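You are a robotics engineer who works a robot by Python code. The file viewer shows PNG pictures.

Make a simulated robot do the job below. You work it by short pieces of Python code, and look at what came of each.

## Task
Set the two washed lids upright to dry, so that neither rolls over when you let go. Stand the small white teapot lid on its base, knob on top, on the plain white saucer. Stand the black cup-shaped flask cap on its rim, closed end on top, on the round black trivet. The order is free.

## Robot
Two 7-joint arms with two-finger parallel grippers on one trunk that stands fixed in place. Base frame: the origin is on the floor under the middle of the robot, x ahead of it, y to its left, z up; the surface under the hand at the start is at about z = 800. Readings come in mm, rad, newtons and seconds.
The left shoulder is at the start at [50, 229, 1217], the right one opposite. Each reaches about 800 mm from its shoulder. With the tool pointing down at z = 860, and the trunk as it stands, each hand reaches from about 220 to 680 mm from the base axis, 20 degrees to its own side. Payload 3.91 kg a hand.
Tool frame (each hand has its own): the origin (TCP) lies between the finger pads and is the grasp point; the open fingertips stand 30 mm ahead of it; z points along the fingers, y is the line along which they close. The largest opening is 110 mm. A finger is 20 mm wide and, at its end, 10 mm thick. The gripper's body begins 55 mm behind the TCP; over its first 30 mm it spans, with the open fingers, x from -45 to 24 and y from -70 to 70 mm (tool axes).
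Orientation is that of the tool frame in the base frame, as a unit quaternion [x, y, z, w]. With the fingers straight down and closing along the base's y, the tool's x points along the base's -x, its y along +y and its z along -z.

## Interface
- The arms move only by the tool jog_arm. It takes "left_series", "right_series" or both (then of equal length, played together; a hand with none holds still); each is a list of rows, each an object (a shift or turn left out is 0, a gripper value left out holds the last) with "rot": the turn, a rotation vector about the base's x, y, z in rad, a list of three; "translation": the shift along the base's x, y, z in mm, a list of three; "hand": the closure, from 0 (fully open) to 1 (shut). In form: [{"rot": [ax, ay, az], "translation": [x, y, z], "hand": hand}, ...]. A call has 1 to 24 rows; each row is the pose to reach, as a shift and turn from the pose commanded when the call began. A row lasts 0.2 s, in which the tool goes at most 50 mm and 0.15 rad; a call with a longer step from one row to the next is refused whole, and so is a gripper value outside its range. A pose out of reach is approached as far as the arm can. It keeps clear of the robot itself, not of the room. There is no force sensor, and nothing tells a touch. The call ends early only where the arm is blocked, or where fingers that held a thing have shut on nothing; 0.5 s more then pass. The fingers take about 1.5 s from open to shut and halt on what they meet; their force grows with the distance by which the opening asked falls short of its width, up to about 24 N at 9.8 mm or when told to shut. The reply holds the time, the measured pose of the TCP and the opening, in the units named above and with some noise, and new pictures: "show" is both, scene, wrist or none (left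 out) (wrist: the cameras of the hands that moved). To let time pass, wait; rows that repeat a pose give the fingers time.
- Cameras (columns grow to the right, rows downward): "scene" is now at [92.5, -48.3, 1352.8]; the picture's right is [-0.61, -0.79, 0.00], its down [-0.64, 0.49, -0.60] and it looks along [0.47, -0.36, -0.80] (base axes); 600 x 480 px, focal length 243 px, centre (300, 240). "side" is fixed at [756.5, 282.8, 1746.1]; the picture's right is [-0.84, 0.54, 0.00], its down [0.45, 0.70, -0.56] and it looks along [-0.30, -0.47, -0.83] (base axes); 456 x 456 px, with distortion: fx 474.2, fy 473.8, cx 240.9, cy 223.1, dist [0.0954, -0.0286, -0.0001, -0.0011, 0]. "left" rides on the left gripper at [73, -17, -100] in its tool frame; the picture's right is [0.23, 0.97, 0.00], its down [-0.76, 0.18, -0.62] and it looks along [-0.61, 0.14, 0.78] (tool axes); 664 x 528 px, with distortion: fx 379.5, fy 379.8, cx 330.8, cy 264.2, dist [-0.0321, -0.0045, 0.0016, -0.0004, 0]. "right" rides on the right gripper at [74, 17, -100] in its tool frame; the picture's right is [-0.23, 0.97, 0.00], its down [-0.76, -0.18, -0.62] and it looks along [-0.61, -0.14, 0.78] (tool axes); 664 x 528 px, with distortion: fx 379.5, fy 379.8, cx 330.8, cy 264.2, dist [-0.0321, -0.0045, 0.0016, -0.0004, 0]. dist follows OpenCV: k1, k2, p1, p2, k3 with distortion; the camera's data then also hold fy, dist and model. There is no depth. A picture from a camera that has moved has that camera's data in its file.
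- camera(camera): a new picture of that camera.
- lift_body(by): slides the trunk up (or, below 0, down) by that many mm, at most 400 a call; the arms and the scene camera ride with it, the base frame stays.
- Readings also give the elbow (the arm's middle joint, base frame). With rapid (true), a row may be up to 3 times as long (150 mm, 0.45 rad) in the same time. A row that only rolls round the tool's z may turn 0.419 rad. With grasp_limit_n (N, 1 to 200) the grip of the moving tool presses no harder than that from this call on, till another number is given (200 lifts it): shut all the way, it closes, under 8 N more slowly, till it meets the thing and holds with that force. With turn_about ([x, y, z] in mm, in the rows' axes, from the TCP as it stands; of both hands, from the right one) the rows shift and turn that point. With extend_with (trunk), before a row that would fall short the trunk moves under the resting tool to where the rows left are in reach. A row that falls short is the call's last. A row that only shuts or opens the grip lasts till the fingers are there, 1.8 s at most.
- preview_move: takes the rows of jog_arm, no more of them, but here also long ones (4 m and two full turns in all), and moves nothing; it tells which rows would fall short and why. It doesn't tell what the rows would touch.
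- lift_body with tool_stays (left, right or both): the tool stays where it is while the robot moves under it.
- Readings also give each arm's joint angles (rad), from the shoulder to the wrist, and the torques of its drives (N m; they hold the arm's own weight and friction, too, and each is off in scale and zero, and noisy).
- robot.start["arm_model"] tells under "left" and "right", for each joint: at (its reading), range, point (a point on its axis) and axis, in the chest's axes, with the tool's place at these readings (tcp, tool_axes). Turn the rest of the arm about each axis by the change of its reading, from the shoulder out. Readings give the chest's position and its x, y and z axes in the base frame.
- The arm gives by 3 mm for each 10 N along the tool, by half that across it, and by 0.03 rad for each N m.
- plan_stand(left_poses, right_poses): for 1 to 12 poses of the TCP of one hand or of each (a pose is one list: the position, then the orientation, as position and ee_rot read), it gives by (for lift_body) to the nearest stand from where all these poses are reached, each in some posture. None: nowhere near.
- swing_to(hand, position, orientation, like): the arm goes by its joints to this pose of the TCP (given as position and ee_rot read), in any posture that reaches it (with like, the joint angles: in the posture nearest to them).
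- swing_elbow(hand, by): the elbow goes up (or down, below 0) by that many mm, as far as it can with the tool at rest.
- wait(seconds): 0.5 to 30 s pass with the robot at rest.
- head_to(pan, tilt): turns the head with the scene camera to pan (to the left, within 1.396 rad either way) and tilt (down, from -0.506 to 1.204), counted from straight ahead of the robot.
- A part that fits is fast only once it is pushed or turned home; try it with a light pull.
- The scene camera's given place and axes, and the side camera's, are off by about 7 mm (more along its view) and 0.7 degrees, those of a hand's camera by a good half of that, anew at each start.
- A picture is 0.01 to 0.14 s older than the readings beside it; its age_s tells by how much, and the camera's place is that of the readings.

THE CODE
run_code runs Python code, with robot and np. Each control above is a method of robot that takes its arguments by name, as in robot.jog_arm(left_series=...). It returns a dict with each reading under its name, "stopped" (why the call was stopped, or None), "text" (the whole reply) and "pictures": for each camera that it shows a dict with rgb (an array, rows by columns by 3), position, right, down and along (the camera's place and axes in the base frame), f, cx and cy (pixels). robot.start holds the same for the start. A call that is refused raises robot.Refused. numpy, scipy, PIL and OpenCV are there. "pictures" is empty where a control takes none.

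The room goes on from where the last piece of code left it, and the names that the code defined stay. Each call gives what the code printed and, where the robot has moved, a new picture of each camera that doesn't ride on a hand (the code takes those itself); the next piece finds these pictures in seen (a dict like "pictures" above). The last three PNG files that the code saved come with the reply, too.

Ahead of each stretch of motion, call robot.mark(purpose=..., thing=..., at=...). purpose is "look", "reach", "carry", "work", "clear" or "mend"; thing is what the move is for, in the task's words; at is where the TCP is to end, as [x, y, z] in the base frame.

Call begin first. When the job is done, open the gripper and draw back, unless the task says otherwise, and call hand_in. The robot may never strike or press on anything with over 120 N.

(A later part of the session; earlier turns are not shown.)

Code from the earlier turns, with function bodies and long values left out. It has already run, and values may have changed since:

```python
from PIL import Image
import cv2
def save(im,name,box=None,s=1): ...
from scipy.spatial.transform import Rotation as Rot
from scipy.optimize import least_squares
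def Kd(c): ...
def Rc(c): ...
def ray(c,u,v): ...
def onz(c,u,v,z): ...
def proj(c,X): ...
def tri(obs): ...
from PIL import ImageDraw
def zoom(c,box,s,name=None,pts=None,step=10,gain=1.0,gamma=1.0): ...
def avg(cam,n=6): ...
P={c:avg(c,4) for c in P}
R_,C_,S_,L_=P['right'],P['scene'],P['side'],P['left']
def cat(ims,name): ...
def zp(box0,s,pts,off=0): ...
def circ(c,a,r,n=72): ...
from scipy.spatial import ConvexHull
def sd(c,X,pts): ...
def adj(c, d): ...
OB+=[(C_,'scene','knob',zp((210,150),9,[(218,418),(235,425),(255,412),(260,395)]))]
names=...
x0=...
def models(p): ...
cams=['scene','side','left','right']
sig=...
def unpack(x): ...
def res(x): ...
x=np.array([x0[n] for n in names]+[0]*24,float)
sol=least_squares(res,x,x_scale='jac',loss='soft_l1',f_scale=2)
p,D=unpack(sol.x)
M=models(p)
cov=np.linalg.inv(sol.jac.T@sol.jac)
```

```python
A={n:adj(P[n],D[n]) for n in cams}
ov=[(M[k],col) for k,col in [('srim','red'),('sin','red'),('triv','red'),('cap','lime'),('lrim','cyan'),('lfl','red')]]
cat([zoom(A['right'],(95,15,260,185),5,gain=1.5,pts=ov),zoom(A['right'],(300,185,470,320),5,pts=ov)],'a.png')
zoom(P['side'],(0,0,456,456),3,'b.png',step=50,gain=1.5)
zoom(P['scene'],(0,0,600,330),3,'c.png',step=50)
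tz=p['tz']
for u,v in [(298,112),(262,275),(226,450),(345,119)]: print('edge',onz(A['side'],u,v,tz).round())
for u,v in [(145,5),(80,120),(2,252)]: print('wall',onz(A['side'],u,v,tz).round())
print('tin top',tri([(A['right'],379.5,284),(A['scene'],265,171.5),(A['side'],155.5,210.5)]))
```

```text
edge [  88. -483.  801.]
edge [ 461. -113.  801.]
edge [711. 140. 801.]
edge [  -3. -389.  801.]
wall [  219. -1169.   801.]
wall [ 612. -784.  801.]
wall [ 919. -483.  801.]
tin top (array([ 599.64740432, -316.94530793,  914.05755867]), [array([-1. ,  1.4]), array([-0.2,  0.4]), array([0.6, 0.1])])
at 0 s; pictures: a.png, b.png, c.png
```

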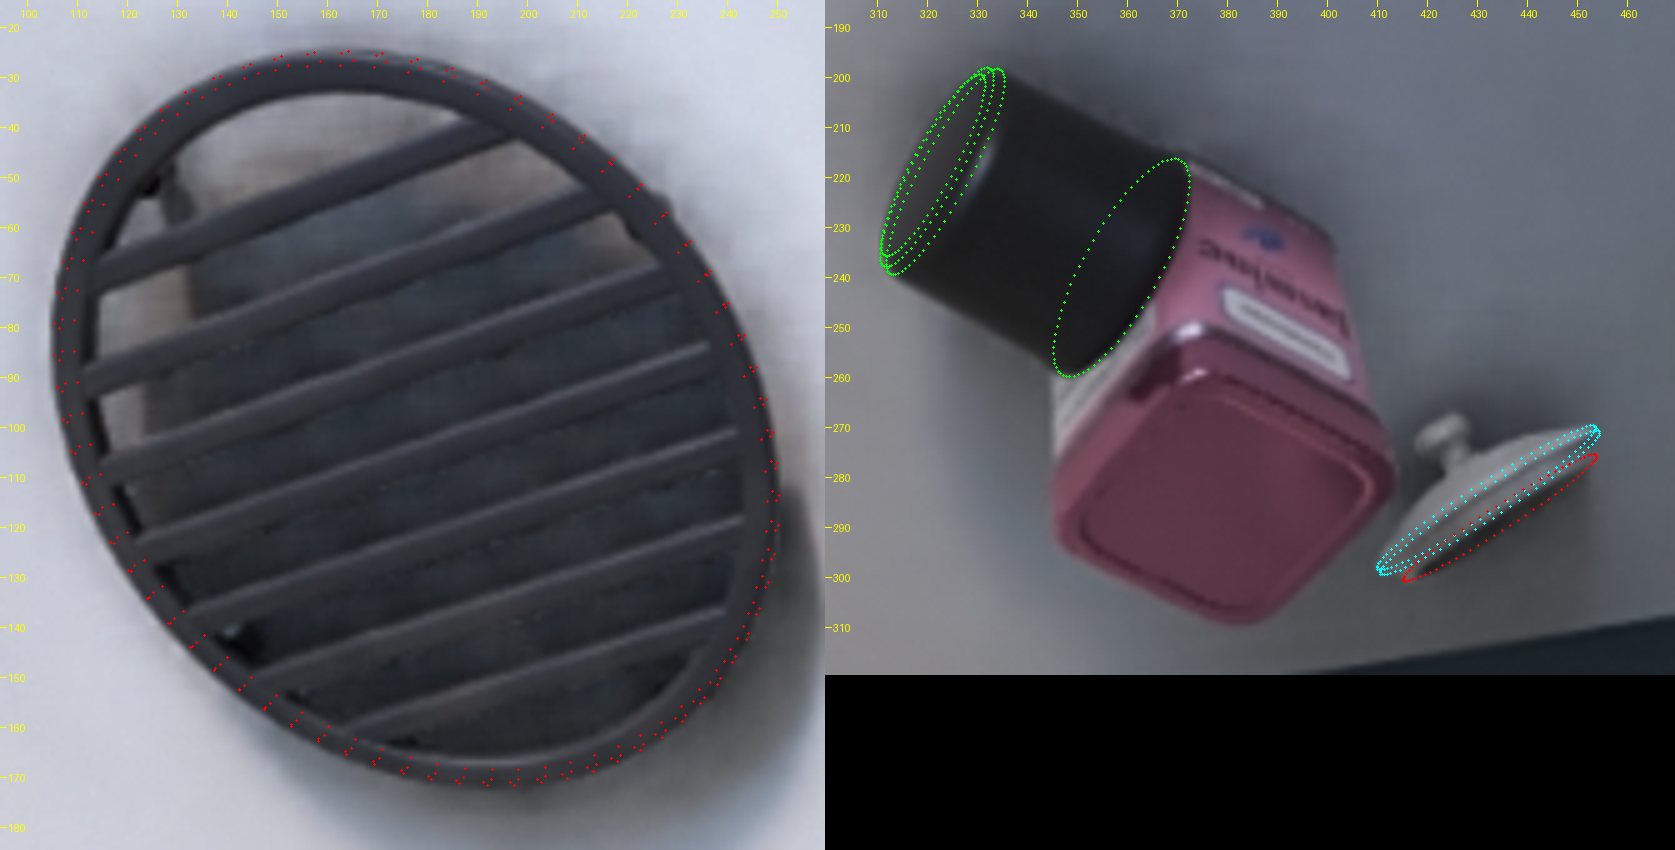

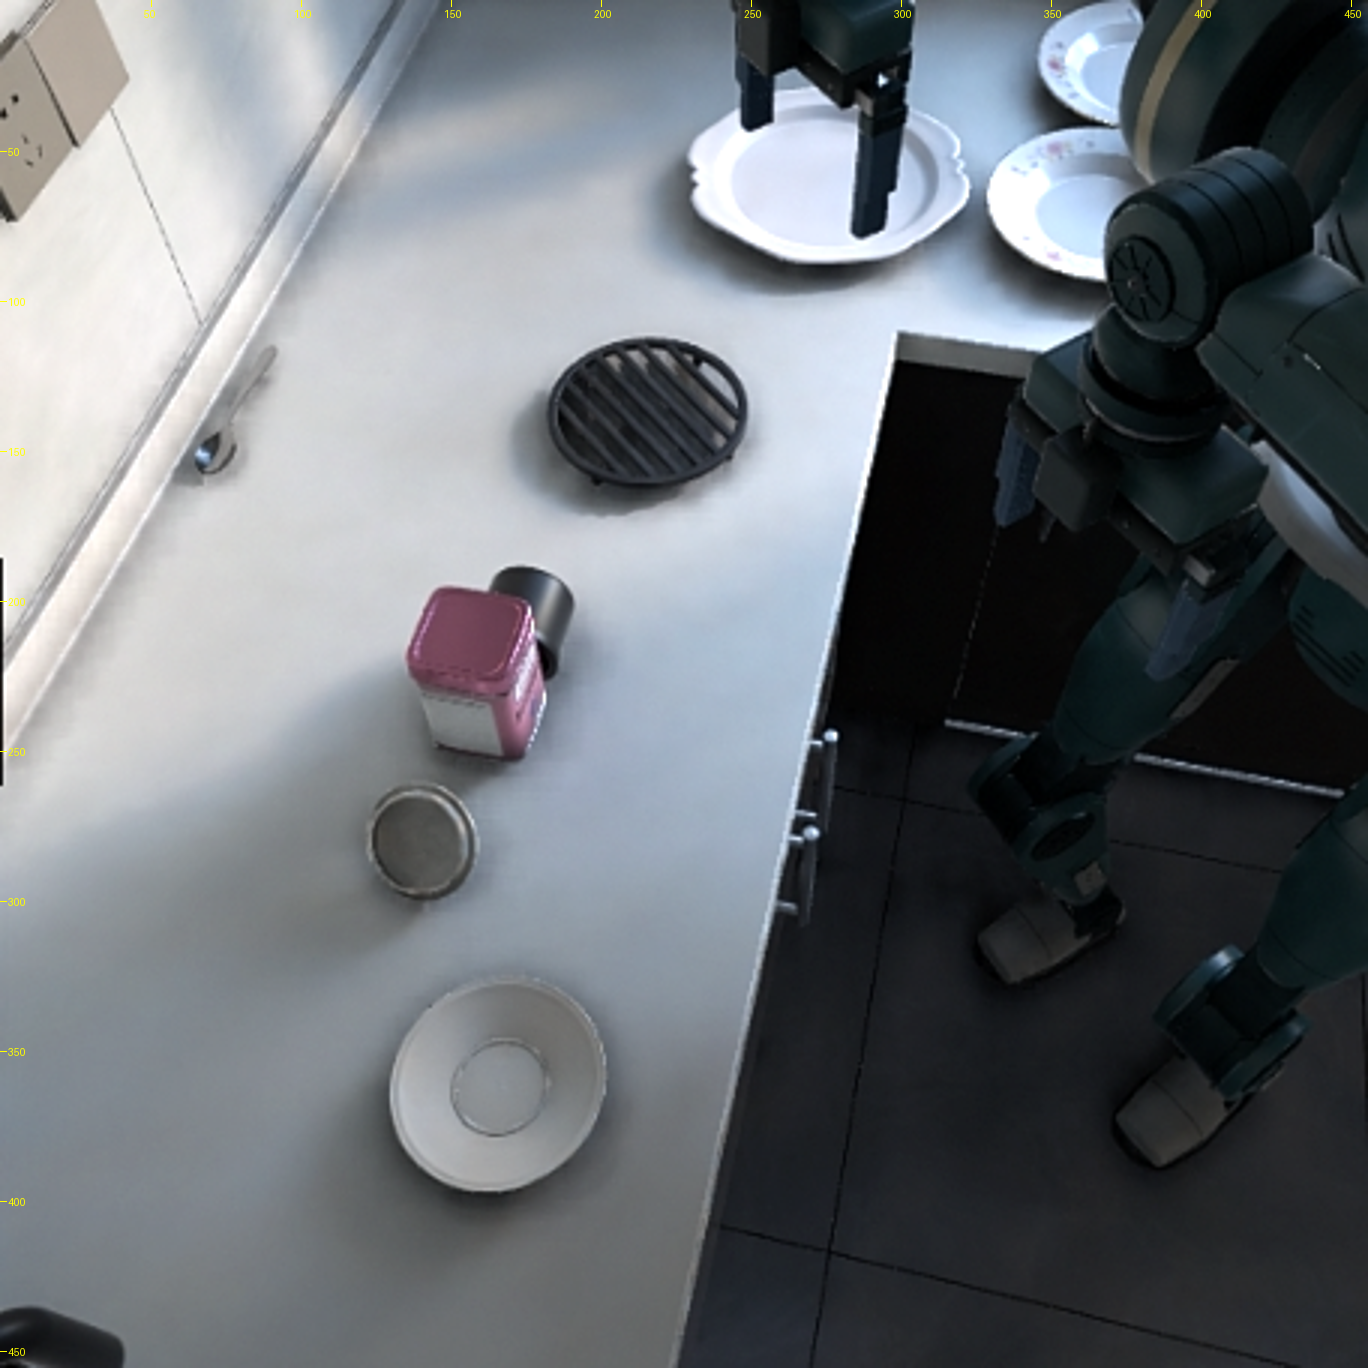

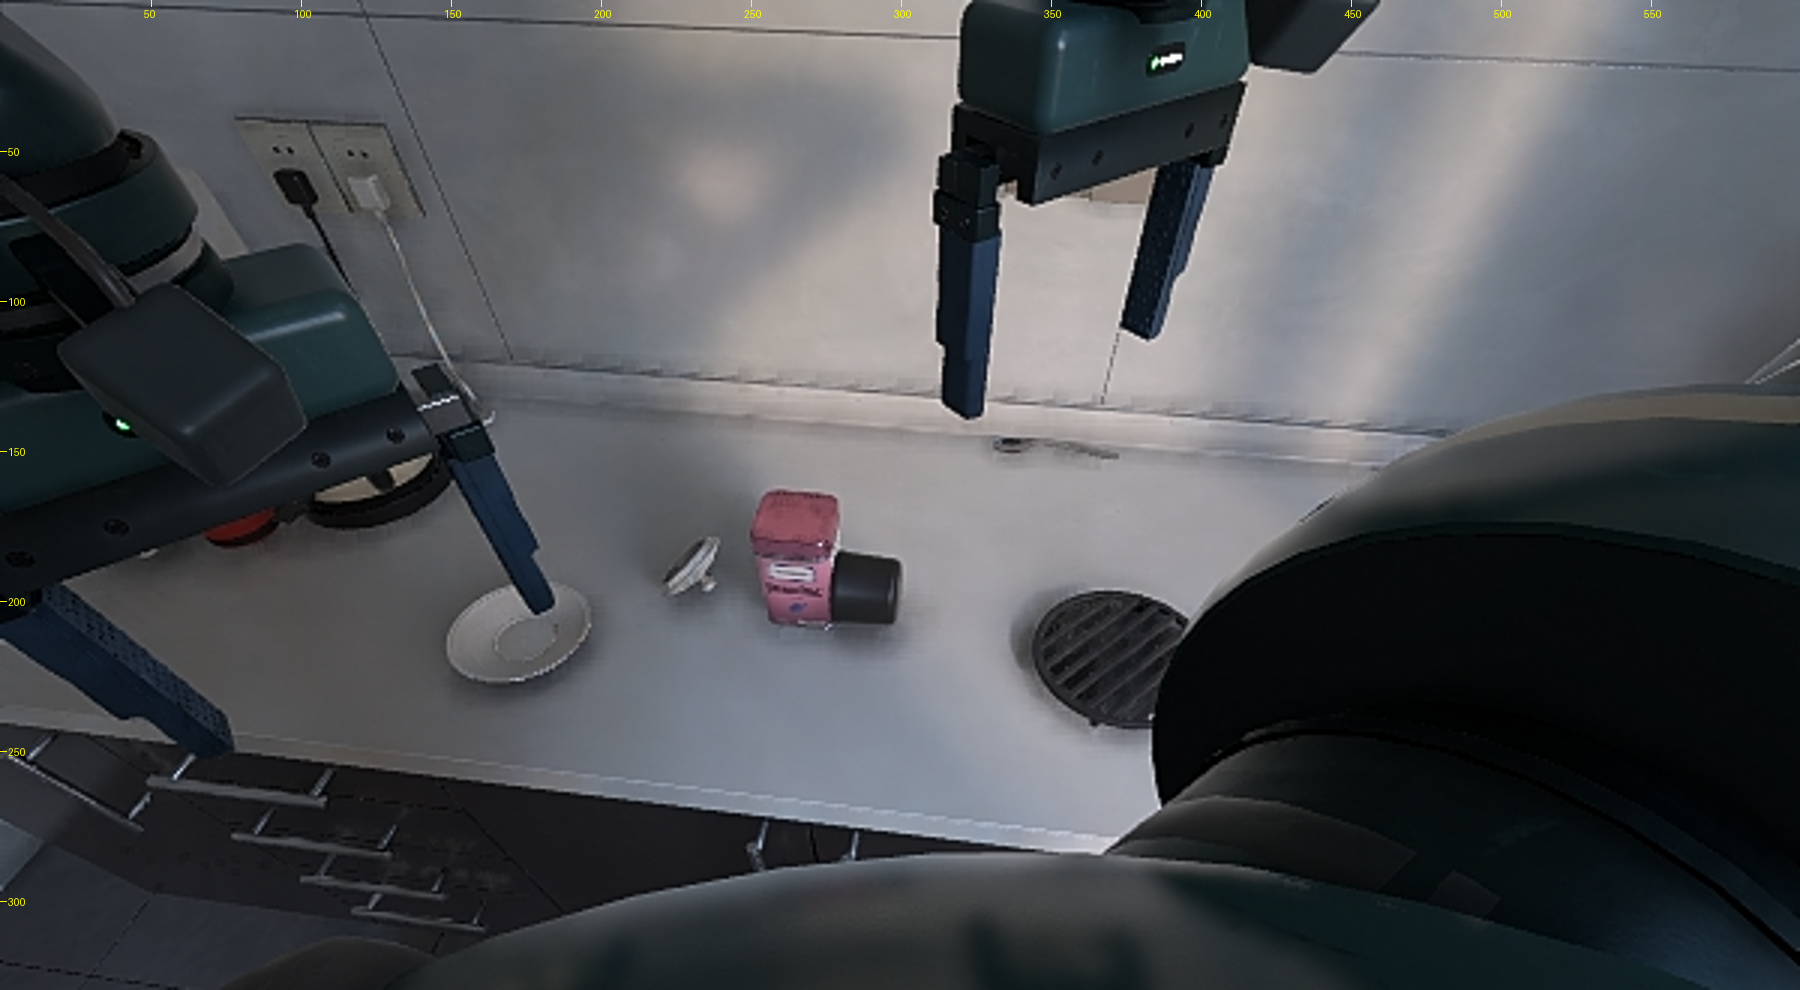

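```python
OB+=[(R_,'right','tin',zp((300,185),6,[(272,600),(274,640),(295,667),(370,708),(450,743),(500,750),(535,738),(610,675),(675,605),(687,570),(672,520)]))]
OB+=[(C_,'scene','tin',zp((210,150),9,[(360,260),(372,195),(398,135),(440,119),(520,123),(600,133),(626,160),(630,220),(368,305)]))]
OB+=[(S_,'side','tin',zp((110,175),8,[(204,355),(235,265),(275,182),(310,163),(400,172),(500,188),(535,210),(212,405)]))]
OB+=[(L_,'left','tin',zp((0,110),5,[(10,725),(80,775),(130,802),(165,807),(205,795),(290,728),(345,680),(355,650)]))]
names+=['nx','ny','nh','nw','nyaw']; p.update(nx=600,ny=-317,nh=113,nw=36,nyaw=0.8)
models0=models
def rsq(p,z,sh=0):
    r=11;o=[]
    for i,(a,b) in enumerate([(1,1),(-1,1),(-1,-1),(1,-1)]):
        for t in np.linspace(0,np.pi/2,6)+i*np.pi/2: o.append([a*(p['nw']-r)+(r-sh)*np.cos(t),b*(p['nw']-r)+(r-sh)*np.sin(t),0])
    return Rot.from_rotvec([0,0,p['nyaw']]).apply(o)+[p['nx'],p['ny'],z]
def models(p):
    M=models0(p);z=p['tz']+p['nh']
    M['tin']=np.vstack([rsq(p,z,1.5),rsq(p,z-1.5),rsq(p,z-20)]);return M
def solve(p,D,show=True):
    x=np.array([p[n] for n in names]+list(np.concatenate([D[c]/sig[c] for c in cams])),float)
    sol=least_squares(res,x,x_scale='jac',loss='soft_l1',f_scale=2,max_nfev=40)
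    p,D=unpack(sol.x);M=models(p);cov=np.linalg.inv(sol.jac.T@sol.jac)
    if show:
        print('; '.join(f'{n} {p[n]:.2f}±{cov[i,i]**.5:.2f}' for i,n in enumerate(names)))
        print(np.round(sol.x[len(names):].reshape(4,6),1))
        print([(n,s,float(np.round(np.sqrt(np.mean(sd(adj(c,D[n]),M[s],pts)**2)),2))) for c,n,s,pts in OB])
    return p,D,M
p,D,M=solve(p,D)
A={n:adj(P[n],D[n]) for n in cams}
st=robot.start
def boxpts(x0,x1,y0,y1,z0,z1,n=8):
    o=[]
    for t in np.linspace(0,1,n):
        for a in (0,1):
            for b in (0,1):
                o+=[[t,a,b],[a,t,b],[a,b,t]]
    return np.array(o)*[x1-x0,y1-y0,z1-z0]+[x0,y0,z0]
def T(r,h): return np.array(r[h+'_position']),Rot.from_quat(r[h+'_ee_rot'])
ov=[]
for h in ['left','right']:
    t,R=T(st,h)
    ov+=[(R.apply(boxpts(-45,24,-70,70,-85,-55))+t,'red'),(R.apply(np.vstack([boxpts(-10,10,55,65,-55,30),boxpts(-10,10,-65,-55,-55,30)]))+t,'lime')]
zoom(A['scene'],(0,0,480,270),3,'a.png',pts=ov,step=50,gamma=.6)
zoom(A['side'],(220,0,456,240),5,'b.png',pts=ov,step=50,gamma=.6)
cat([zoom(A['right'],(0,130,664,430),2,pts=ov[2:],step=50,gamma=.6)],'c.png')
```

```text
tz 803.10±4.86; sx 726.91±4.51; sy -56.02±2.49; sh 19.11±1.26; sr 69.30±0.60; sih 4.40±1.36; sir 31.46±0.35; tx 335.33±3.02; ty -518.49±4.28; th 17.46±1.60; tr 88.45±0.86; cx 545.02±3.47; cy -358.28±3.02; cyaw 0.80±0.01; cr1 36.48±0.38; cr2 33.37±0.41; cL 64.94±0.81; lx 693.56±4.30; ly -232.29±2.64; lyaw -2.52±0.01; ltilt 0.74±0.01; lR 42.88±0.46; lfr 37.72±0.52; lfh 6.92±0.63; ldh 14.22±0.85; lkh 27.61±0.69; lkr 10.55±0.60; nx 599.60±3.66; ny -315.46±2.72; nh 115.25±1.21; nw 37.40±0.34; nyaw 0.78±0.01
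[[ 1.4  0.1 -1.3  0.4 -0.2  0.2]
 [-1.3 -0.   0.9  0.2  0.8 -0.6]
 [ 0.4 -0.4 -1.2 -0.1 -0.4 -0.4]
 [ 0.8  0.4  1.5  2.   1.   1.5]]
[('left', 'srim', 0.25), ('left', 'sin', 0.19), ('side', 'srim', 0.42), ('side', 'sin', 0.32), ('scene', 'srim', 0.21), ('right', 'triv', 1.03), ('side', 'triv', 0.24), ('scene', 'triv', 0.32), ('right', 'cap', 0.31), ('scene', 'cap', 0.34), ('side', 'cap', 0.26), ('left', 'cap', 0.31), ('side', 'lrim', 0.2), ('side', 'lfl', 0.46), ('right', 'lbody', 0.33), ('right', 'lfl', 0.6), ('right', 'knob', 0.39), ('scene', 'lbody', 0.48), ('scene', 'knob', 0.19), ('right', 'tin', 0.52), ('scene', 'tin', 0.3), ('side', 'tin', 0.39), ('left', 'tin', 0.65)]
at 0 s; pictures: a.png, b.png, c.png
```

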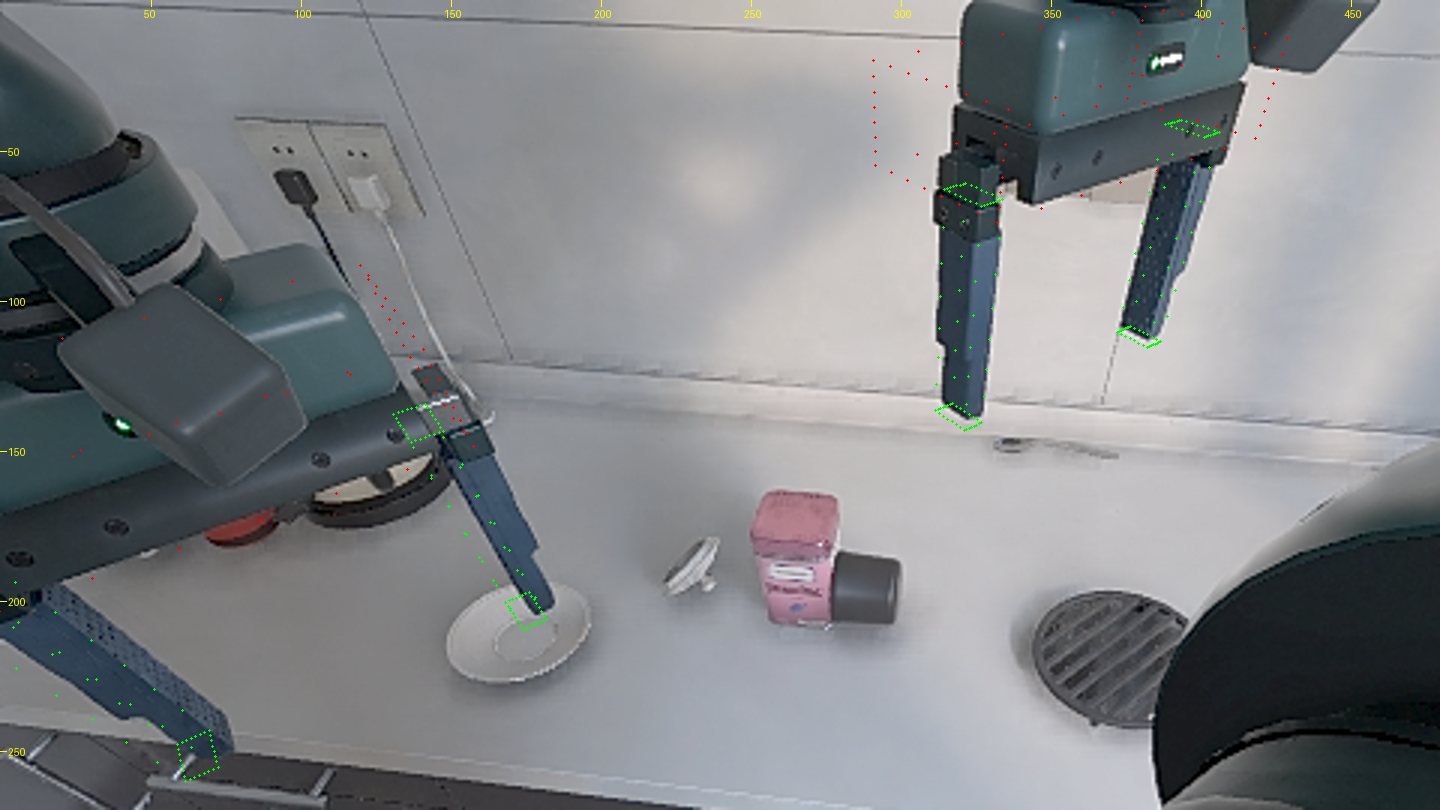

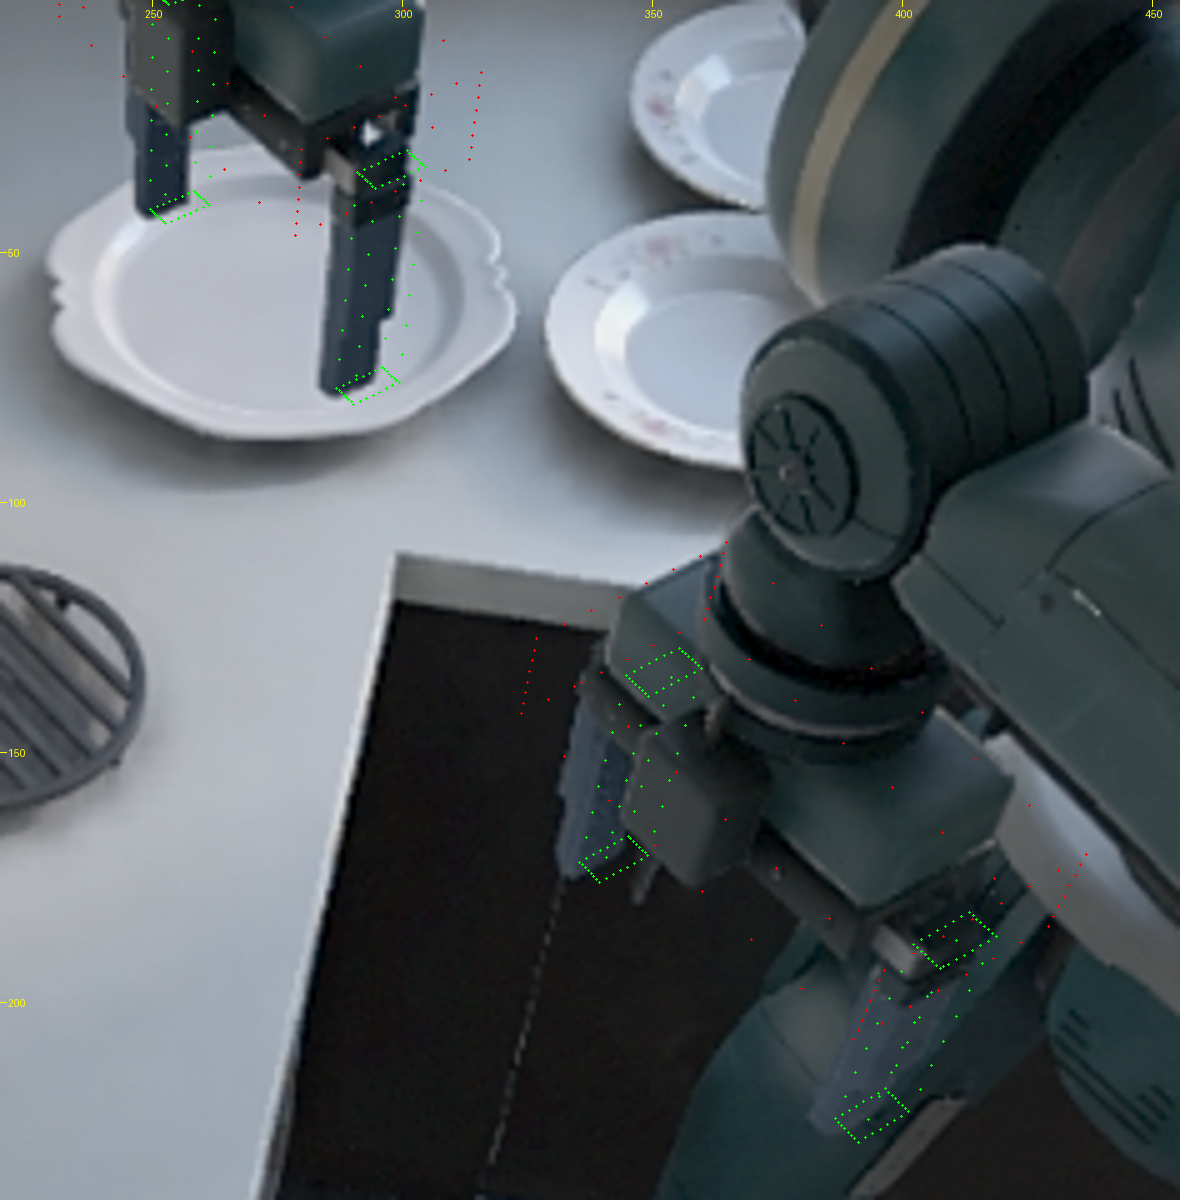

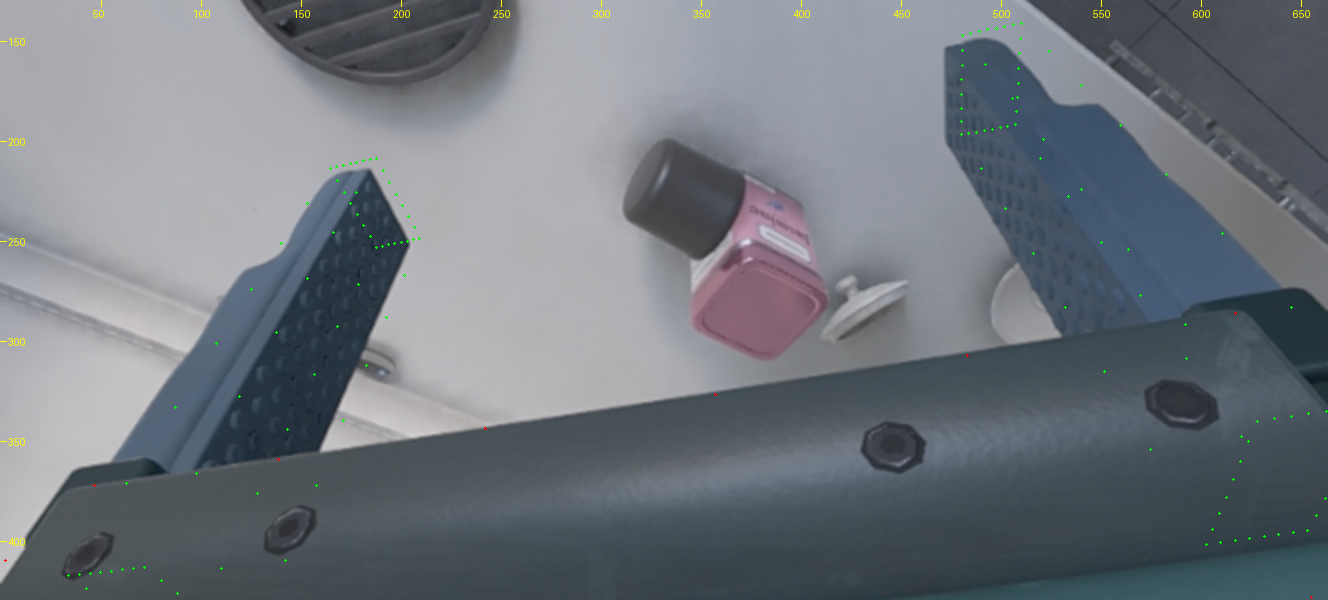

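```python
cat([zoom(R_,(145,195,225,275),8,gamma=.7),zoom(R_,(455,135,535,215),8,gamma=.7)],'a.png')
cat([zoom(L_,(130,160,210,240),8,gamma=.7),zoom(L_,(420,220,500,300),8,gamma=.6,gain=1.5)],'b.png')
cat([zoom(C_,(300,90,400,150),8,gamma=.6),zoom(C_,(160,170,200,215),8,gamma=.6),zoom(C_,(45,220,90,265),8,gamma=.6)],'c.png')
for h,c in (('right',R_),('left',L_)):
    t,R=T(st,h)
    X=R.apply([[10,-55,30],[-10,-55,30],[10,55,30],[-10,55,30]])+t
    print(h,proj(c,X).round(1),proj(C_,X).round(1),proj(S_,X).round(1))
    print(R.inv().apply(c['position']-t),R.inv().apply(Rc(c)))
```

```text
right [[196.  217.4]
 [216.2 255.9]
 [476.4 157.6]
 [476.4 204.7]] [[388.  113.2]
 [377.6 108. ]
 [331.9 138.7]
 [321.9 132.2]] [[256.3  42.6]
 [247.6  46.3]
 [290.3  75.1]
 [281.3  79.2]]
[  75.46825046   15.8495365  -100.73174954] [[-0.22890913  0.97344556 -0.00208573]
 [-0.76111591 -0.18031403 -0.6230485 ]
 [-0.60687988 -0.14103401  0.78218043]]
left [[193.4 157.8]
 [192.9 205.3]
 [475.5 217.3]
 [454.6 256.1]] [[174.9 209.9]
 [169.  200.5]
 [ 69.6 257.4]
 [ 66.6 244.8]] [[342.1 172.2]
 [332.5 177.4]
 [388.5 218.6]
 [378.5 224.5]]
[ 74.1 -19.1 -99.6] [[ 2.25817727e-01  9.74169165e-01  8.90211843e-04]
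 [-7.61966160e-01  1.77197133e-01 -6.22903481e-01]
 [-6.06971107e-01  1.39984337e-01  7.82298192e-01]]
at 0 s; pictures: a.png, b.png, c.png
```

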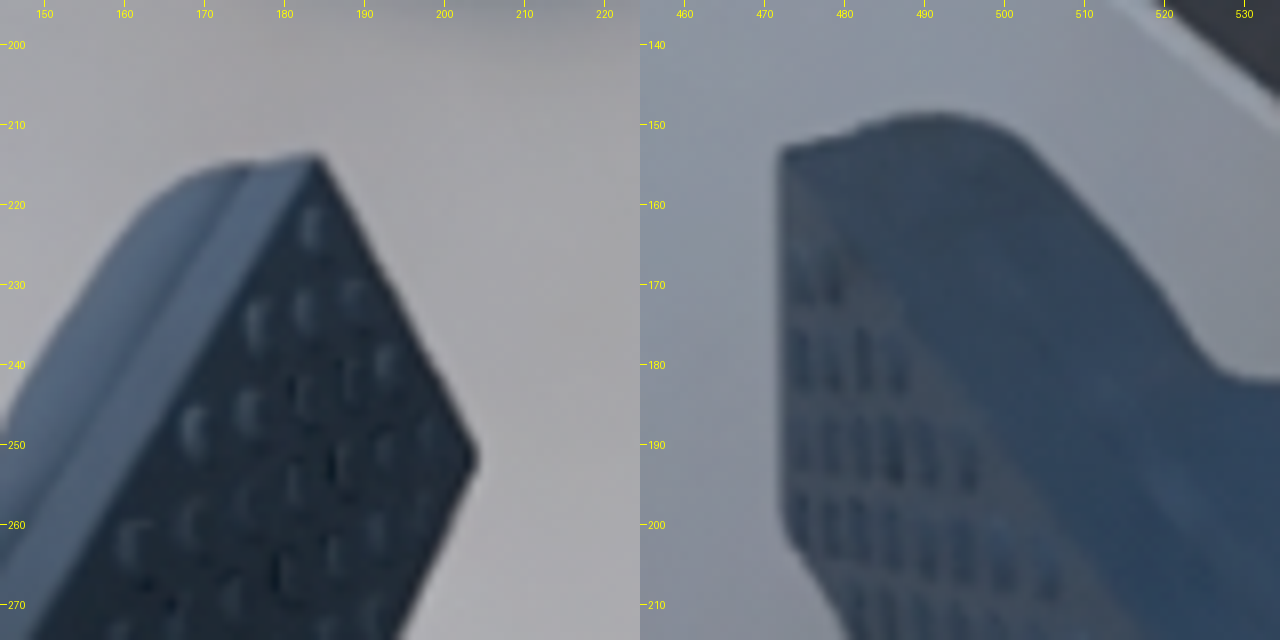

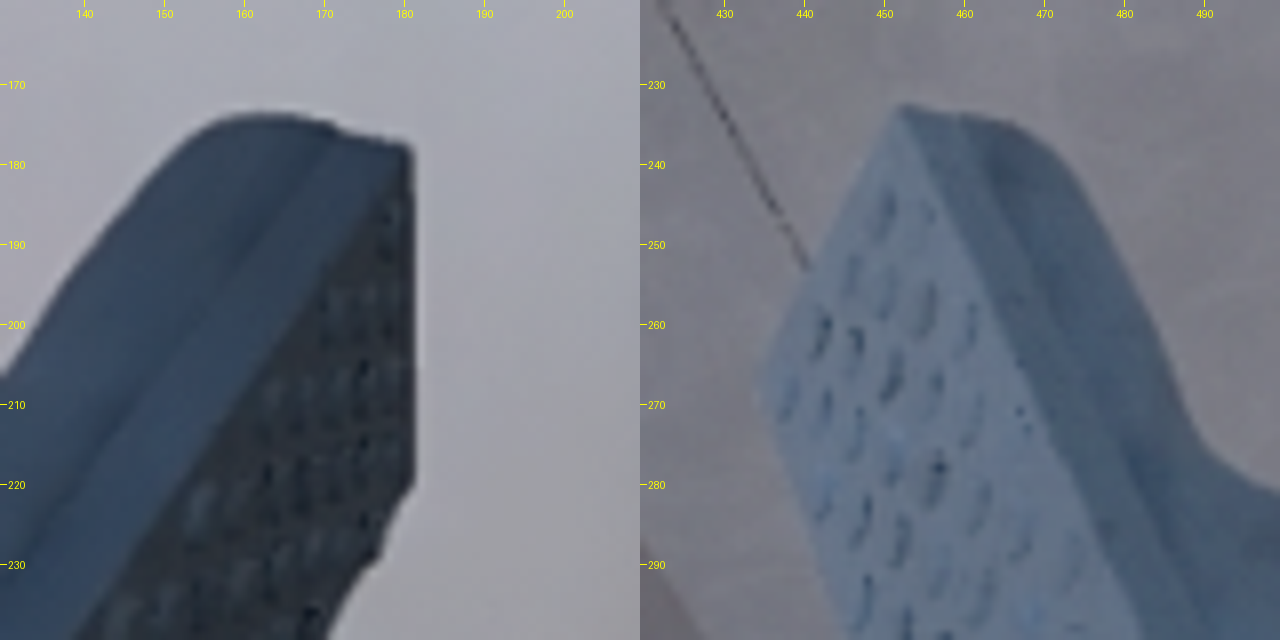

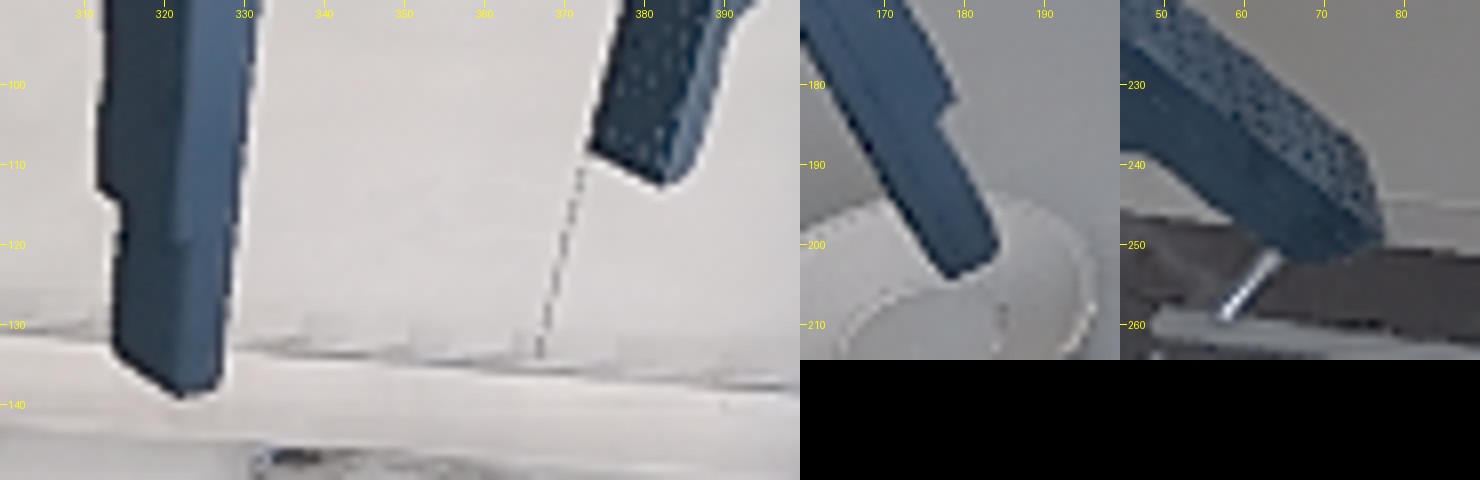

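```python
def snap(cam,n=6):
    rs=[robot.camera(camera=cam) for i in range(n)]
    cs=[r['pictures'][cam] for r in rs]
    c=dict(cs[-1]); c['rgb']=np.mean([k['rgb'].astype(float) for k in cs],0).astype(np.uint8)
    for k in ['position','right','down','along']: c[k]=np.mean([q[k] for q in cs],0)
    for h in ['left','right']:
        c[h+'_t']=np.mean([r[h+'_position'] for r in rs],0); c[h+'_R']=Rot.from_quat([r[h+'_ee_rot'] for r in rs]).mean()
        c[h+'_w']=np.mean([r[h+'_gripper_width'] for r in rs])
    c['rs']=rs
    return c
P2={c:snap(c,8) for c in cams}
for h in ['left','right']:
    c=P2[h];t,R=c[h+'_t'],c[h+'_R']
    print(h,t,np.std([r[h+'_position'] for r in c['rs']],0),np.std([r['pictures'][h]['position'] for r in c['rs']],0),c['position']-P[h]['position'])
    print(np.array([Rot.from_quat(r[h+'_ee_rot']).inv().apply(r['pictures'][h]['position']-np.array(r[h+'_position'])) for r in c['rs']]).round(1))
    print(R.inv().apply(c['position']-t),R.inv().apply(Rc(c)))
print(c['rs'][-1]['text'])
```

```text
Traceback (most recent call last):
  File "code8", line 12, in <module>
    P2={c:snap(c,8) for c in cams}
          ~~~~^^^^^
  File "code8", line 8, in snap
    c[h+'_t']=np.mean([r[h+'_position'] for r in rs],0); c[h+'_R']=Rot.from_quat([r[h+'_ee_rot'] for r in rs]).mean()
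                       ~^^^^^^^^^^^^^^^
KeyError: 'left_position'
at 0 s; pictures: none, as the robot has not moved
```

```python
for i in range(3):
    r=robot.camera(camera='left');print(r.keys(),r['text'],{k:v for k,v in r['pictures']['left'].items() if k in('position','right','along')})
r=robot.preview_move(right_series=[{'translation':[100,0,-100]}]);print(r)
print([m for m in dir(robot) if not m.startswith('_')])
print(st['left_ee_rot'],st['right_ee_rot'])
```

```text
dict_keys(['stopped', 'text', 'taken', 'pictures']) taken {'position': array([ 278.7,  -16.6, 1271.7]), 'right': array([-2.258e-01,  9.741e-01, -9.000e-04]), 'along': array([ 0.607 ,  0.14  , -0.7823])}
dict_keys(['stopped', 'text', 'taken', 'pictures']) taken {'position': array([ 278.7,  -16.6, 1271.7]), 'right': array([-2.258e-01,  9.741e-01, -9.000e-04]), 'along': array([ 0.607 ,  0.14  , -0.7823])}
dict_keys(['stopped', 'text', 'taken', 'pictures']) taken {'position': array([ 278.7,  -16.6, 1271.7]), 'right': array([-2.258e-01,  9.741e-01, -9.000e-04]), 'along': array([ 0.607 ,  0.14  , -0.7823])}
{'stopped': None, 'text': 'every row is in reach', 'every row is in reach': '', 'pictures': {}}
['Refused', 'start']
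[0.0, 1.0, 0.0, 0.0] [-0.001, 1.0, -0.001, 0.0]
at 0 s; pictures: scene, side
```

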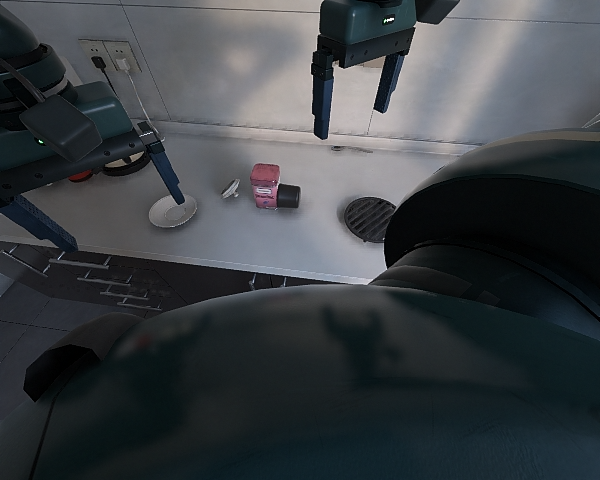

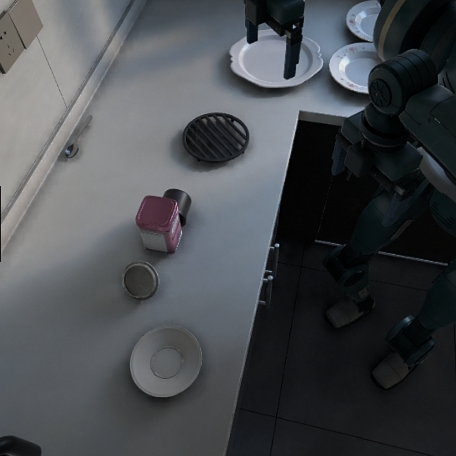

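```python
AM=st['arm_model']
def fk(h,q,zc=1217.):
    m=AM[h];R=np.eye(3);t=np.zeros(3);pts=[]
    for i in range(7):
        pt=np.array(m['point'][i]);ax=np.array(m['axis'][i]);ax=ax/np.linalg.norm(ax)
        pts.append(R@pt+t)
        Ri=cv2.Rodrigues(ax*(q[i]-m['at'][i]))[0]
        t=t+R@(pt-Ri@pt);R=R@Ri
    o=np.array([0,0,zc])
    return R@np.array(m['tcp'])+t+o,R@np.array(m['tool_axes']).T,np.array(pts)+o
NOM={}
for h,sg in (('left',-1),('right',1)):
    c=dict(P[h]);c['position']=np.array([73.5,17*sg,-100.]);c['right']=np.array([-.2262*sg,.9741,0]);c['down']=np.array([-.7617,-.1773*sg,-.6232]);c['along']=np.array([-.6071,-.1408*sg,.7821]);NOM[h]=c
def handcam(h,c,t,R):
    k=dict(c);n=NOM[h];k['position']=t+R.apply(n['position'])
    for a in('right','down','along'):k[a]=R.apply(n[a])
    return k
T0={}
for h in('left','right'):
    t,R,_=fk(h,AM[h]['at'],1216.5);T0[h]=(t,Rot.from_matrix(R));print(h,t)
    k=handcam(h,P[h],*T0[h]);print(k['position']-P[h]['position'],k['along']-P[h]['along'])
    for a in('position','right','down','along'):P[h][a]=k[a]
# point observations: cam, name, function(p)->xyz, uv, sigma
PT=[]
def tip(sx,sy,h=None,w=55):
    def f(p):
        X=np.array([sx*p['fw'],sy*(w+p['fy']),p['fz']])
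        return X if h is None else T0[h][0]+T0[h][1].apply(X)+[p[h[0]+'o'+a] for a in 'xyz']
    return f
for (sx,sy),uv in zip([(1,-1),(-1,-1),(1,1),(-1,1)],np.vstack([zp((145,195),8,[(319,152),(482,459)]),zp((455,135),8,[(779,149),(779,524)],640)])): PT.append((NOM['right'],'right',tip(sx,sy),uv,.7))
for (sx,sy),uv in zip([(1,-1),(-1,-1),(1,1),(-1,1)],np.vstack([zp((130,160),8,[(415,145),(415,485)]),zp((420,220),8,[(901,102),(752,385)],640)])): PT.append((NOM['left'],'left',tip(sx,sy),uv,.7))
PT+=[(C_,'scene',tip(-1,-1,'right'),zp((300,90),8,[(586,151)])[0],.7),(C_,'scene',tip(1,-1,'right'),zp((300,90),8,[(664,189)])[0],.7),(C_,'scene',tip(1,1,'right'),zp((300,90),8,[(222,388)])[0],1),
     (C_,'scene',tip(1,-1,'left'),zp((160,170),8,[(950,283)],800)[0],1),(C_,'scene',tip(1,1,'left'),zp((45,220),8,[(1388,243)],1120)[0],1),(C_,'scene',tip(-1,1,'left'),zp((45,220),8,[(1364,145)],1120)[0],1)]
PT+=[(S_,'side',tip(-1,-1,'right'),zp((220,0),5,[(147,219)])[0],1.5),(S_,'side',tip(-1,1,'right'),zp((220,0),5,[(320,387)])[0],1.5)] if False else []
PR={'fw':(10,.5),'fy':(0,.3),'fz':(30,.7)}
for h in 'lr':
    for a in 'xyz': PR[h+'o'+a]=(0,1.5)
for n in PR:
    if n not in names: names.append(n);p[n]=PR[n][0]
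def res(x):
    p,D=unpack(x);M=models(p);C={}
    def g(c,n):
        if id(c) not in C: C[id(c)]=adj(c,D[n])
        return C[id(c)]
    r=[sd(g(c,n),M[s],pts)/(1.5 if (c is R_ and s=='triv') else 0.7) for c,n,s,pts in OB]
    r+=[(proj(g(c,n),f(p))[0]-uv)/s for c,n,f,uv,s in PT]
    r.append(x[len(names):]); r.append([(p['tz']-800)/10,(M['knob'][:,2].min()-p['tz'])/0.7]+[(p[n]-a)/b for n,(a,b) in PR.items()])
    return np.concatenate(r)
p,D,M=solve(p,D)
print([(n,np.round(proj(adj(c,D[n]),f(p))[0]-uv,1).tolist()) for c,n,f,uv,s in PT])
A={n:adj(P[n],D[n]) for n in cams}
ov=[]
for h in ['left','right']:
    t,R=T0[h]
    ov+=[(R.apply(boxpts(-24,24,-60,60,-85,-55))+t,'red'),(R.apply(np.vstack([boxpts(-10,10,55,65,-55,30),boxpts(-10,10,-65,-55,-55,30)]))+t,'lime')]
zoom(A['scene'],(0,0,480,270),3,'a.png',pts=ov,step=50,gamma=.6)
zoom(A['side'],(220,0,456,240),5,'b.png',pts=ov,step=50,gamma=.6)
```

```text
left [ 352.5    2.9 1172.5]
[0.30680188 2.4906017  0.80340094] [4.36627216e-05 8.86405911e-04 1.71831361e-04]
right [ 310.6 -316.3 1208.5]
[ 1.33118772 -0.39501359 -0.03449948] [0.00045146 0.00139795 0.00018507]
tz 801.63±3.04; sx 722.90±2.92; sy -50.14±1.26; sh 19.10±1.39; sr 69.55±0.48; sih 4.31±1.56; sir 31.59±0.38; tx 330.77±1.30; ty -514.42±2.64; th 17.63±2.03; tr 88.57±0.71; cx 540.87±1.95; cy -353.66±1.52; cyaw 0.80±0.01; cr1 36.60±0.38; cr2 33.42±0.46; cL 65.18±0.88; lx 689.81±2.67; ly -226.97±1.37; lyaw -2.53±0.02; ltilt 0.74±0.01; lR 42.98±0.47; lfr 37.81±0.58; lfh 6.86±0.83; ldh 14.42±1.13; lkh 27.93±0.85; lkr 10.67±0.79; nx 595.99±2.11; ny -311.12±1.29; nh 115.15±1.14; nw 37.52±0.31; nyaw 0.78±0.02; fw 9.68±0.12; fy 0.07±0.27; fz 29.88±0.68; lox 0.05±1.34; loy -1.11±1.31; loz 0.34±1.29; rox 0.23±1.22; roy 0.57±1.34; roz -0.21±1.15
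[[ 1.   1.2 -2.1  0.7 -0.3  0.3]
 [-0.5  0.1  0.3  0.3  0.4 -0.1]
 [ 2.1 -2.7 -1.9  0.1 -0.5 -0. ]
 [ 0.7  0.1  0.6 -0.  -0.2  0.4]]
[('left', 'srim', 0.26), ('left', 'sin', 0.18), ('side', 'srim', 0.4), ('side', 'sin', 0.32), ('scene', 'srim', 0.23), ('right', 'triv', 1.13), ('side', 'triv', 0.26), ('scene', 'triv', 0.33), ('right', 'cap', 0.3), ('scene', 'cap', 0.34), ('side', 'cap', 0.28), ('left', 'cap', 0.32), ('side', 'lrim', 0.19), ('side', 'lfl', 0.45), ('right', 'lbody', 0.34), ('right', 'lfl', 0.67), ('right', 'knob', 0.43), ('scene', 'lbody', 0.48), ('scene', 'knob', 0.21), ('right', 'tin', 0.55), ('scene', 'tin', 0.32), ('side', 'tin', 0.4), ('left', 'tin', 0.65)]
[('right', [-0.2, -0.1]), ('right', [0.2, 0.0]), ('right', [-0.1, -0.2]), ('right', [0.1, 0.3]), ('left', [-0.2, -0.1]), ('left', [0.2, -0.0]), ('left', [-0.2, 0.2]), ('left', [0.4, -0.2]), ('scene', [0.1, -0.0]), ('scene', [-0.2, 0.1]), ('scene', [0.6, -0.3]), ('scene', [-0.7, 0.3]), ('scene', [0.2, -0.3]), ('scene', [0.0, 0.5])]
at 0 s; pictures: a.png, b.png
```

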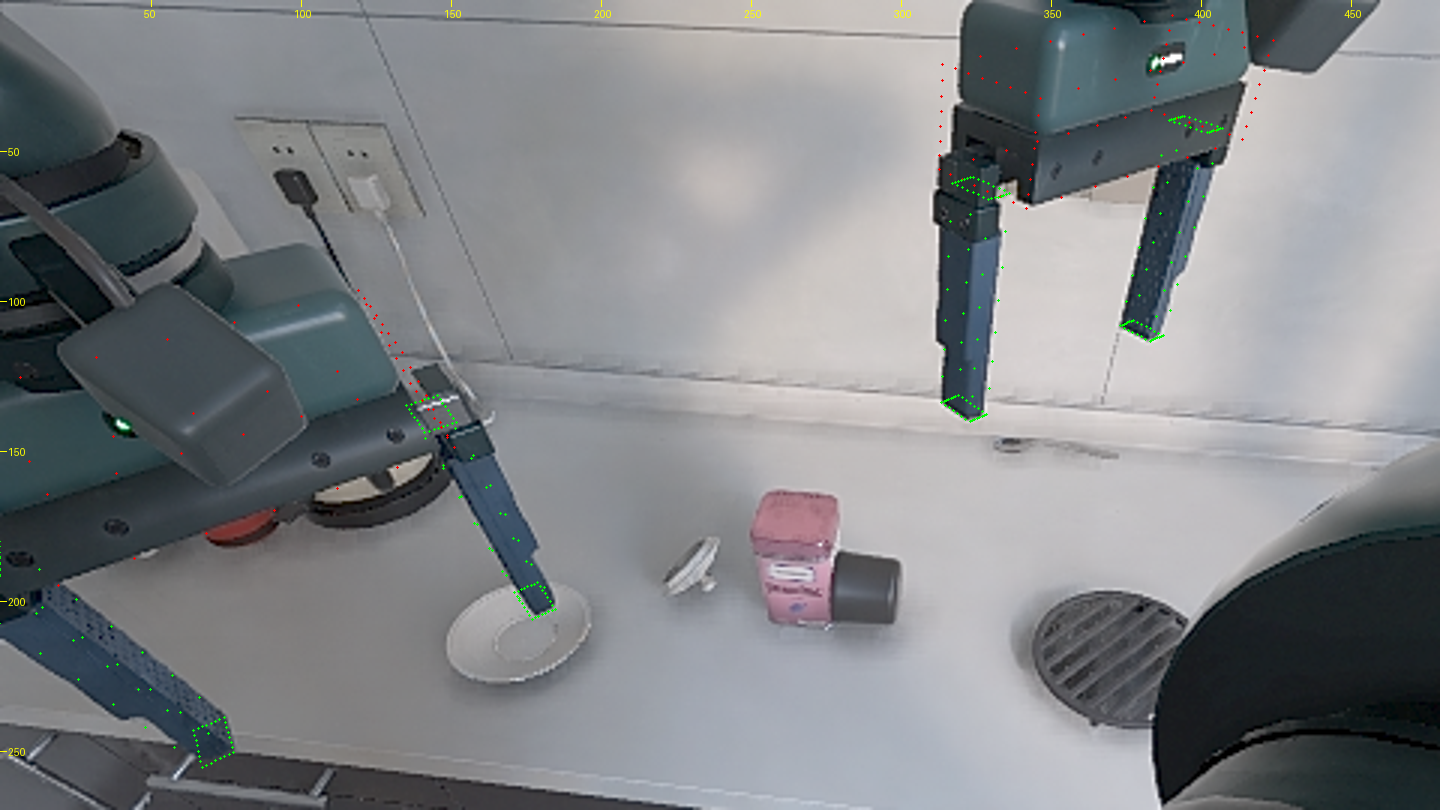

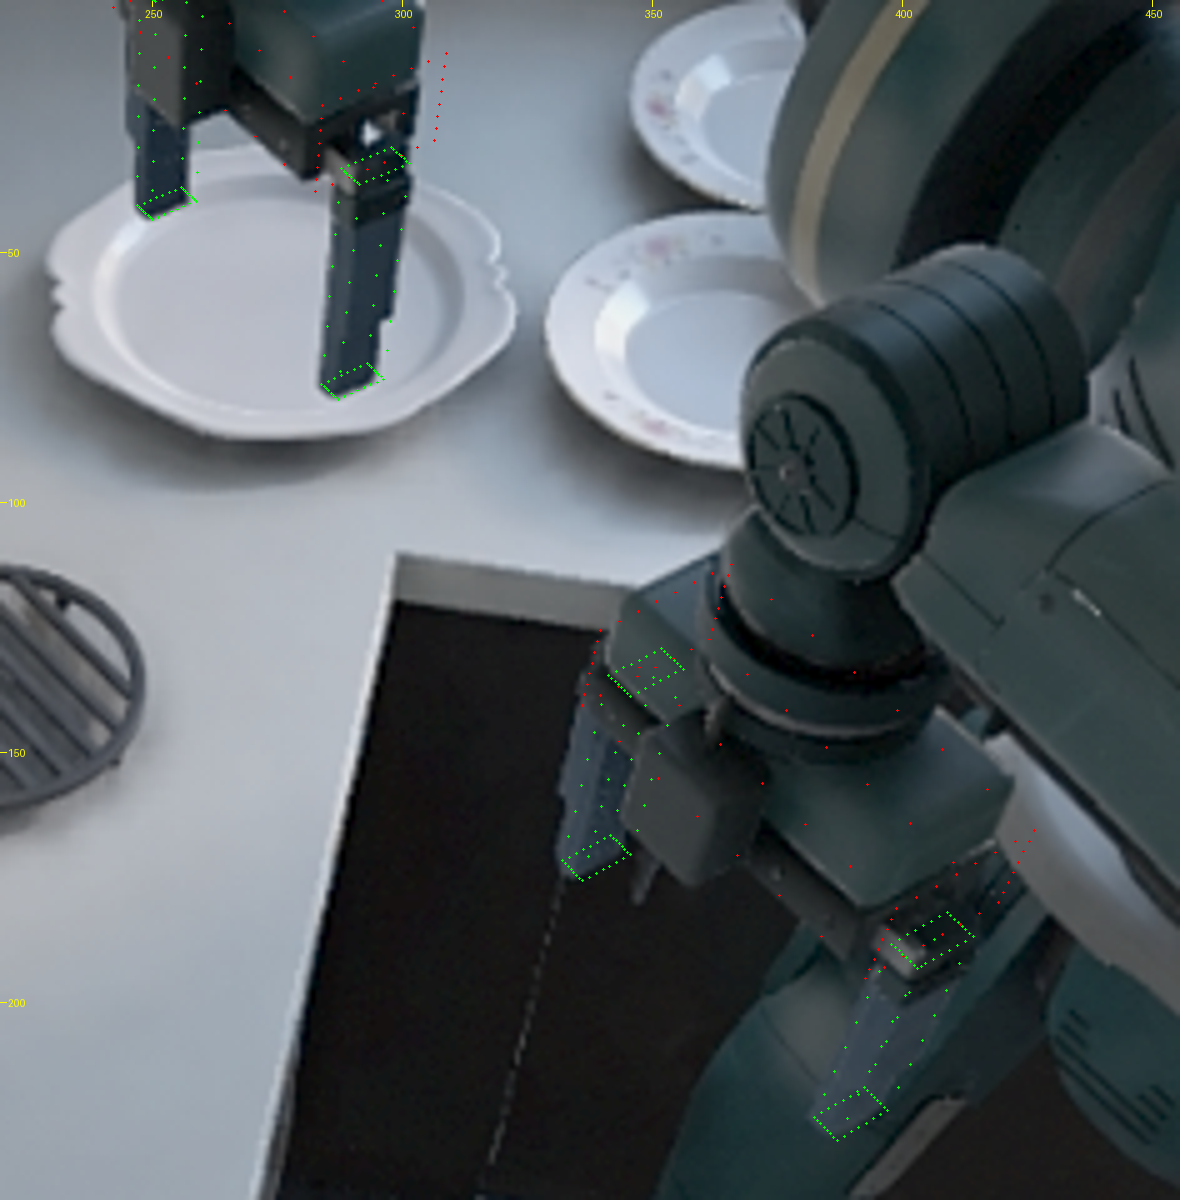

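```python
def tool_ray(h,c,u,v):
    o,w=ray(c,u,v);t,R=T0[h];return R.inv().apply(o-t),R.inv().apply(w)
print('cam in scene',proj(A['scene'],P['left']['position'])*3,proj(A['scene'],P['right']['position'])*3,'side',(proj(A['side'],P['left']['position'])-[220,0])*5,(proj(A['side'],P['right']['position'])-[220,0])*5)
for u,v in zp((220,0),5,[(650,730),(622,815),(695,885),(745,865),(772,790),(725,750),(638,900)]):
    o,w=tool_ray('left',A['side'],u,v);print('L',[(o+w*(y-o[1])/w[1]).round() for y in(-21,0,21)])
for u,v in zp((220,0),5,[(127,85),(180,125),(232,100),(130,5)]):
    o,w=tool_ray('right',A['side'],u,v);print('R',[(o+w*(y-o[1])/w[1]).round() for y in(-21,0,21)])
for u,v in zp((0,0),3,[(59,350),(170,285),(270,330),(305,425),(225,487),(90,415)]):
    o,w=tool_ray('left',A['scene'],u,v);print('Ls',[(o+w*(y-o[0])/w[0]).round() for y in(60,80,100)])
cat([zoom(S_,(310,90,440,240),7,gamma=.5,gain=1.8),zoom(S_,(230,0,320,90),7,gamma=.5,gain=1.8)],'a.png')
```

```text
cam in scene [[217.77377745 436.34231321]] [[1276.08870812   44.08581255]] side [[981.11649007 541.72457424]] [[ 491.73507272 -110.55679664]]
L [array([-39., -21., -88.]), array([ -65.,    0., -122.]), array([ -91.,   21., -156.])]
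L [array([-41., -21., -55.]), array([-67.,   0., -91.]), array([ -92.,   21., -127.])]
L [array([  2., -21.,   5.]), array([-27.,   0., -35.]), array([-56.,  21., -76.])]
L [array([ 23., -21.,  10.]), array([ -7.,   0., -31.]), array([-37.,  21., -72.])]
L [array([ 23., -21., -25.]), array([ -7.,   0., -64.]), array([ -37.,   21., -102.])]
L [array([ -5., -21., -60.]), array([-33.,   0., -96.]), array([ -61.,   21., -132.])]
L [array([-23., -21.,  -4.]), array([-50.,   0., -44.]), array([-77.,  21., -84.])]
R [array([-44., -21., -55.]), array([-58.,   0., -71.]), array([-71.,  21., -88.])]
R [array([-22., -21., -32.]), array([-36.,   0., -49.]), array([-51.,  21., -66.])]
R [array([ -0., -21., -34.]), array([-15.,   0., -51.]), array([-31.,  21., -68.])]
R [array([-43., -21., -82.]), array([-57.,   0., -98.]), array([ -70.,   21., -113.])]
Ls [array([  60.,   -3., -117.]), array([  80.,   -7., -124.]), array([ 100.,  -11., -131.])]
Ls [array([  60.,  -26., -123.]), array([  80.,  -28., -130.]), array([ 100.,  -30., -136.])]
Ls [array([  60.,  -36., -112.]), array([  80.,  -37., -119.]), array([ 100.,  -38., -126.])]
Ls [array([ 60., -31., -91.]), array([  80.,  -33., -100.]), array([ 100.,  -34., -110.])]
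Ls [array([ 60.,  -9., -83.]), array([ 80., -13., -93.]), array([ 100.,  -16., -103.])]
Ls [array([  60.,    1., -105.]), array([  80.,   -3., -113.]), array([ 100.,   -8., -121.])]
at 0 s; pictures: a.png
```

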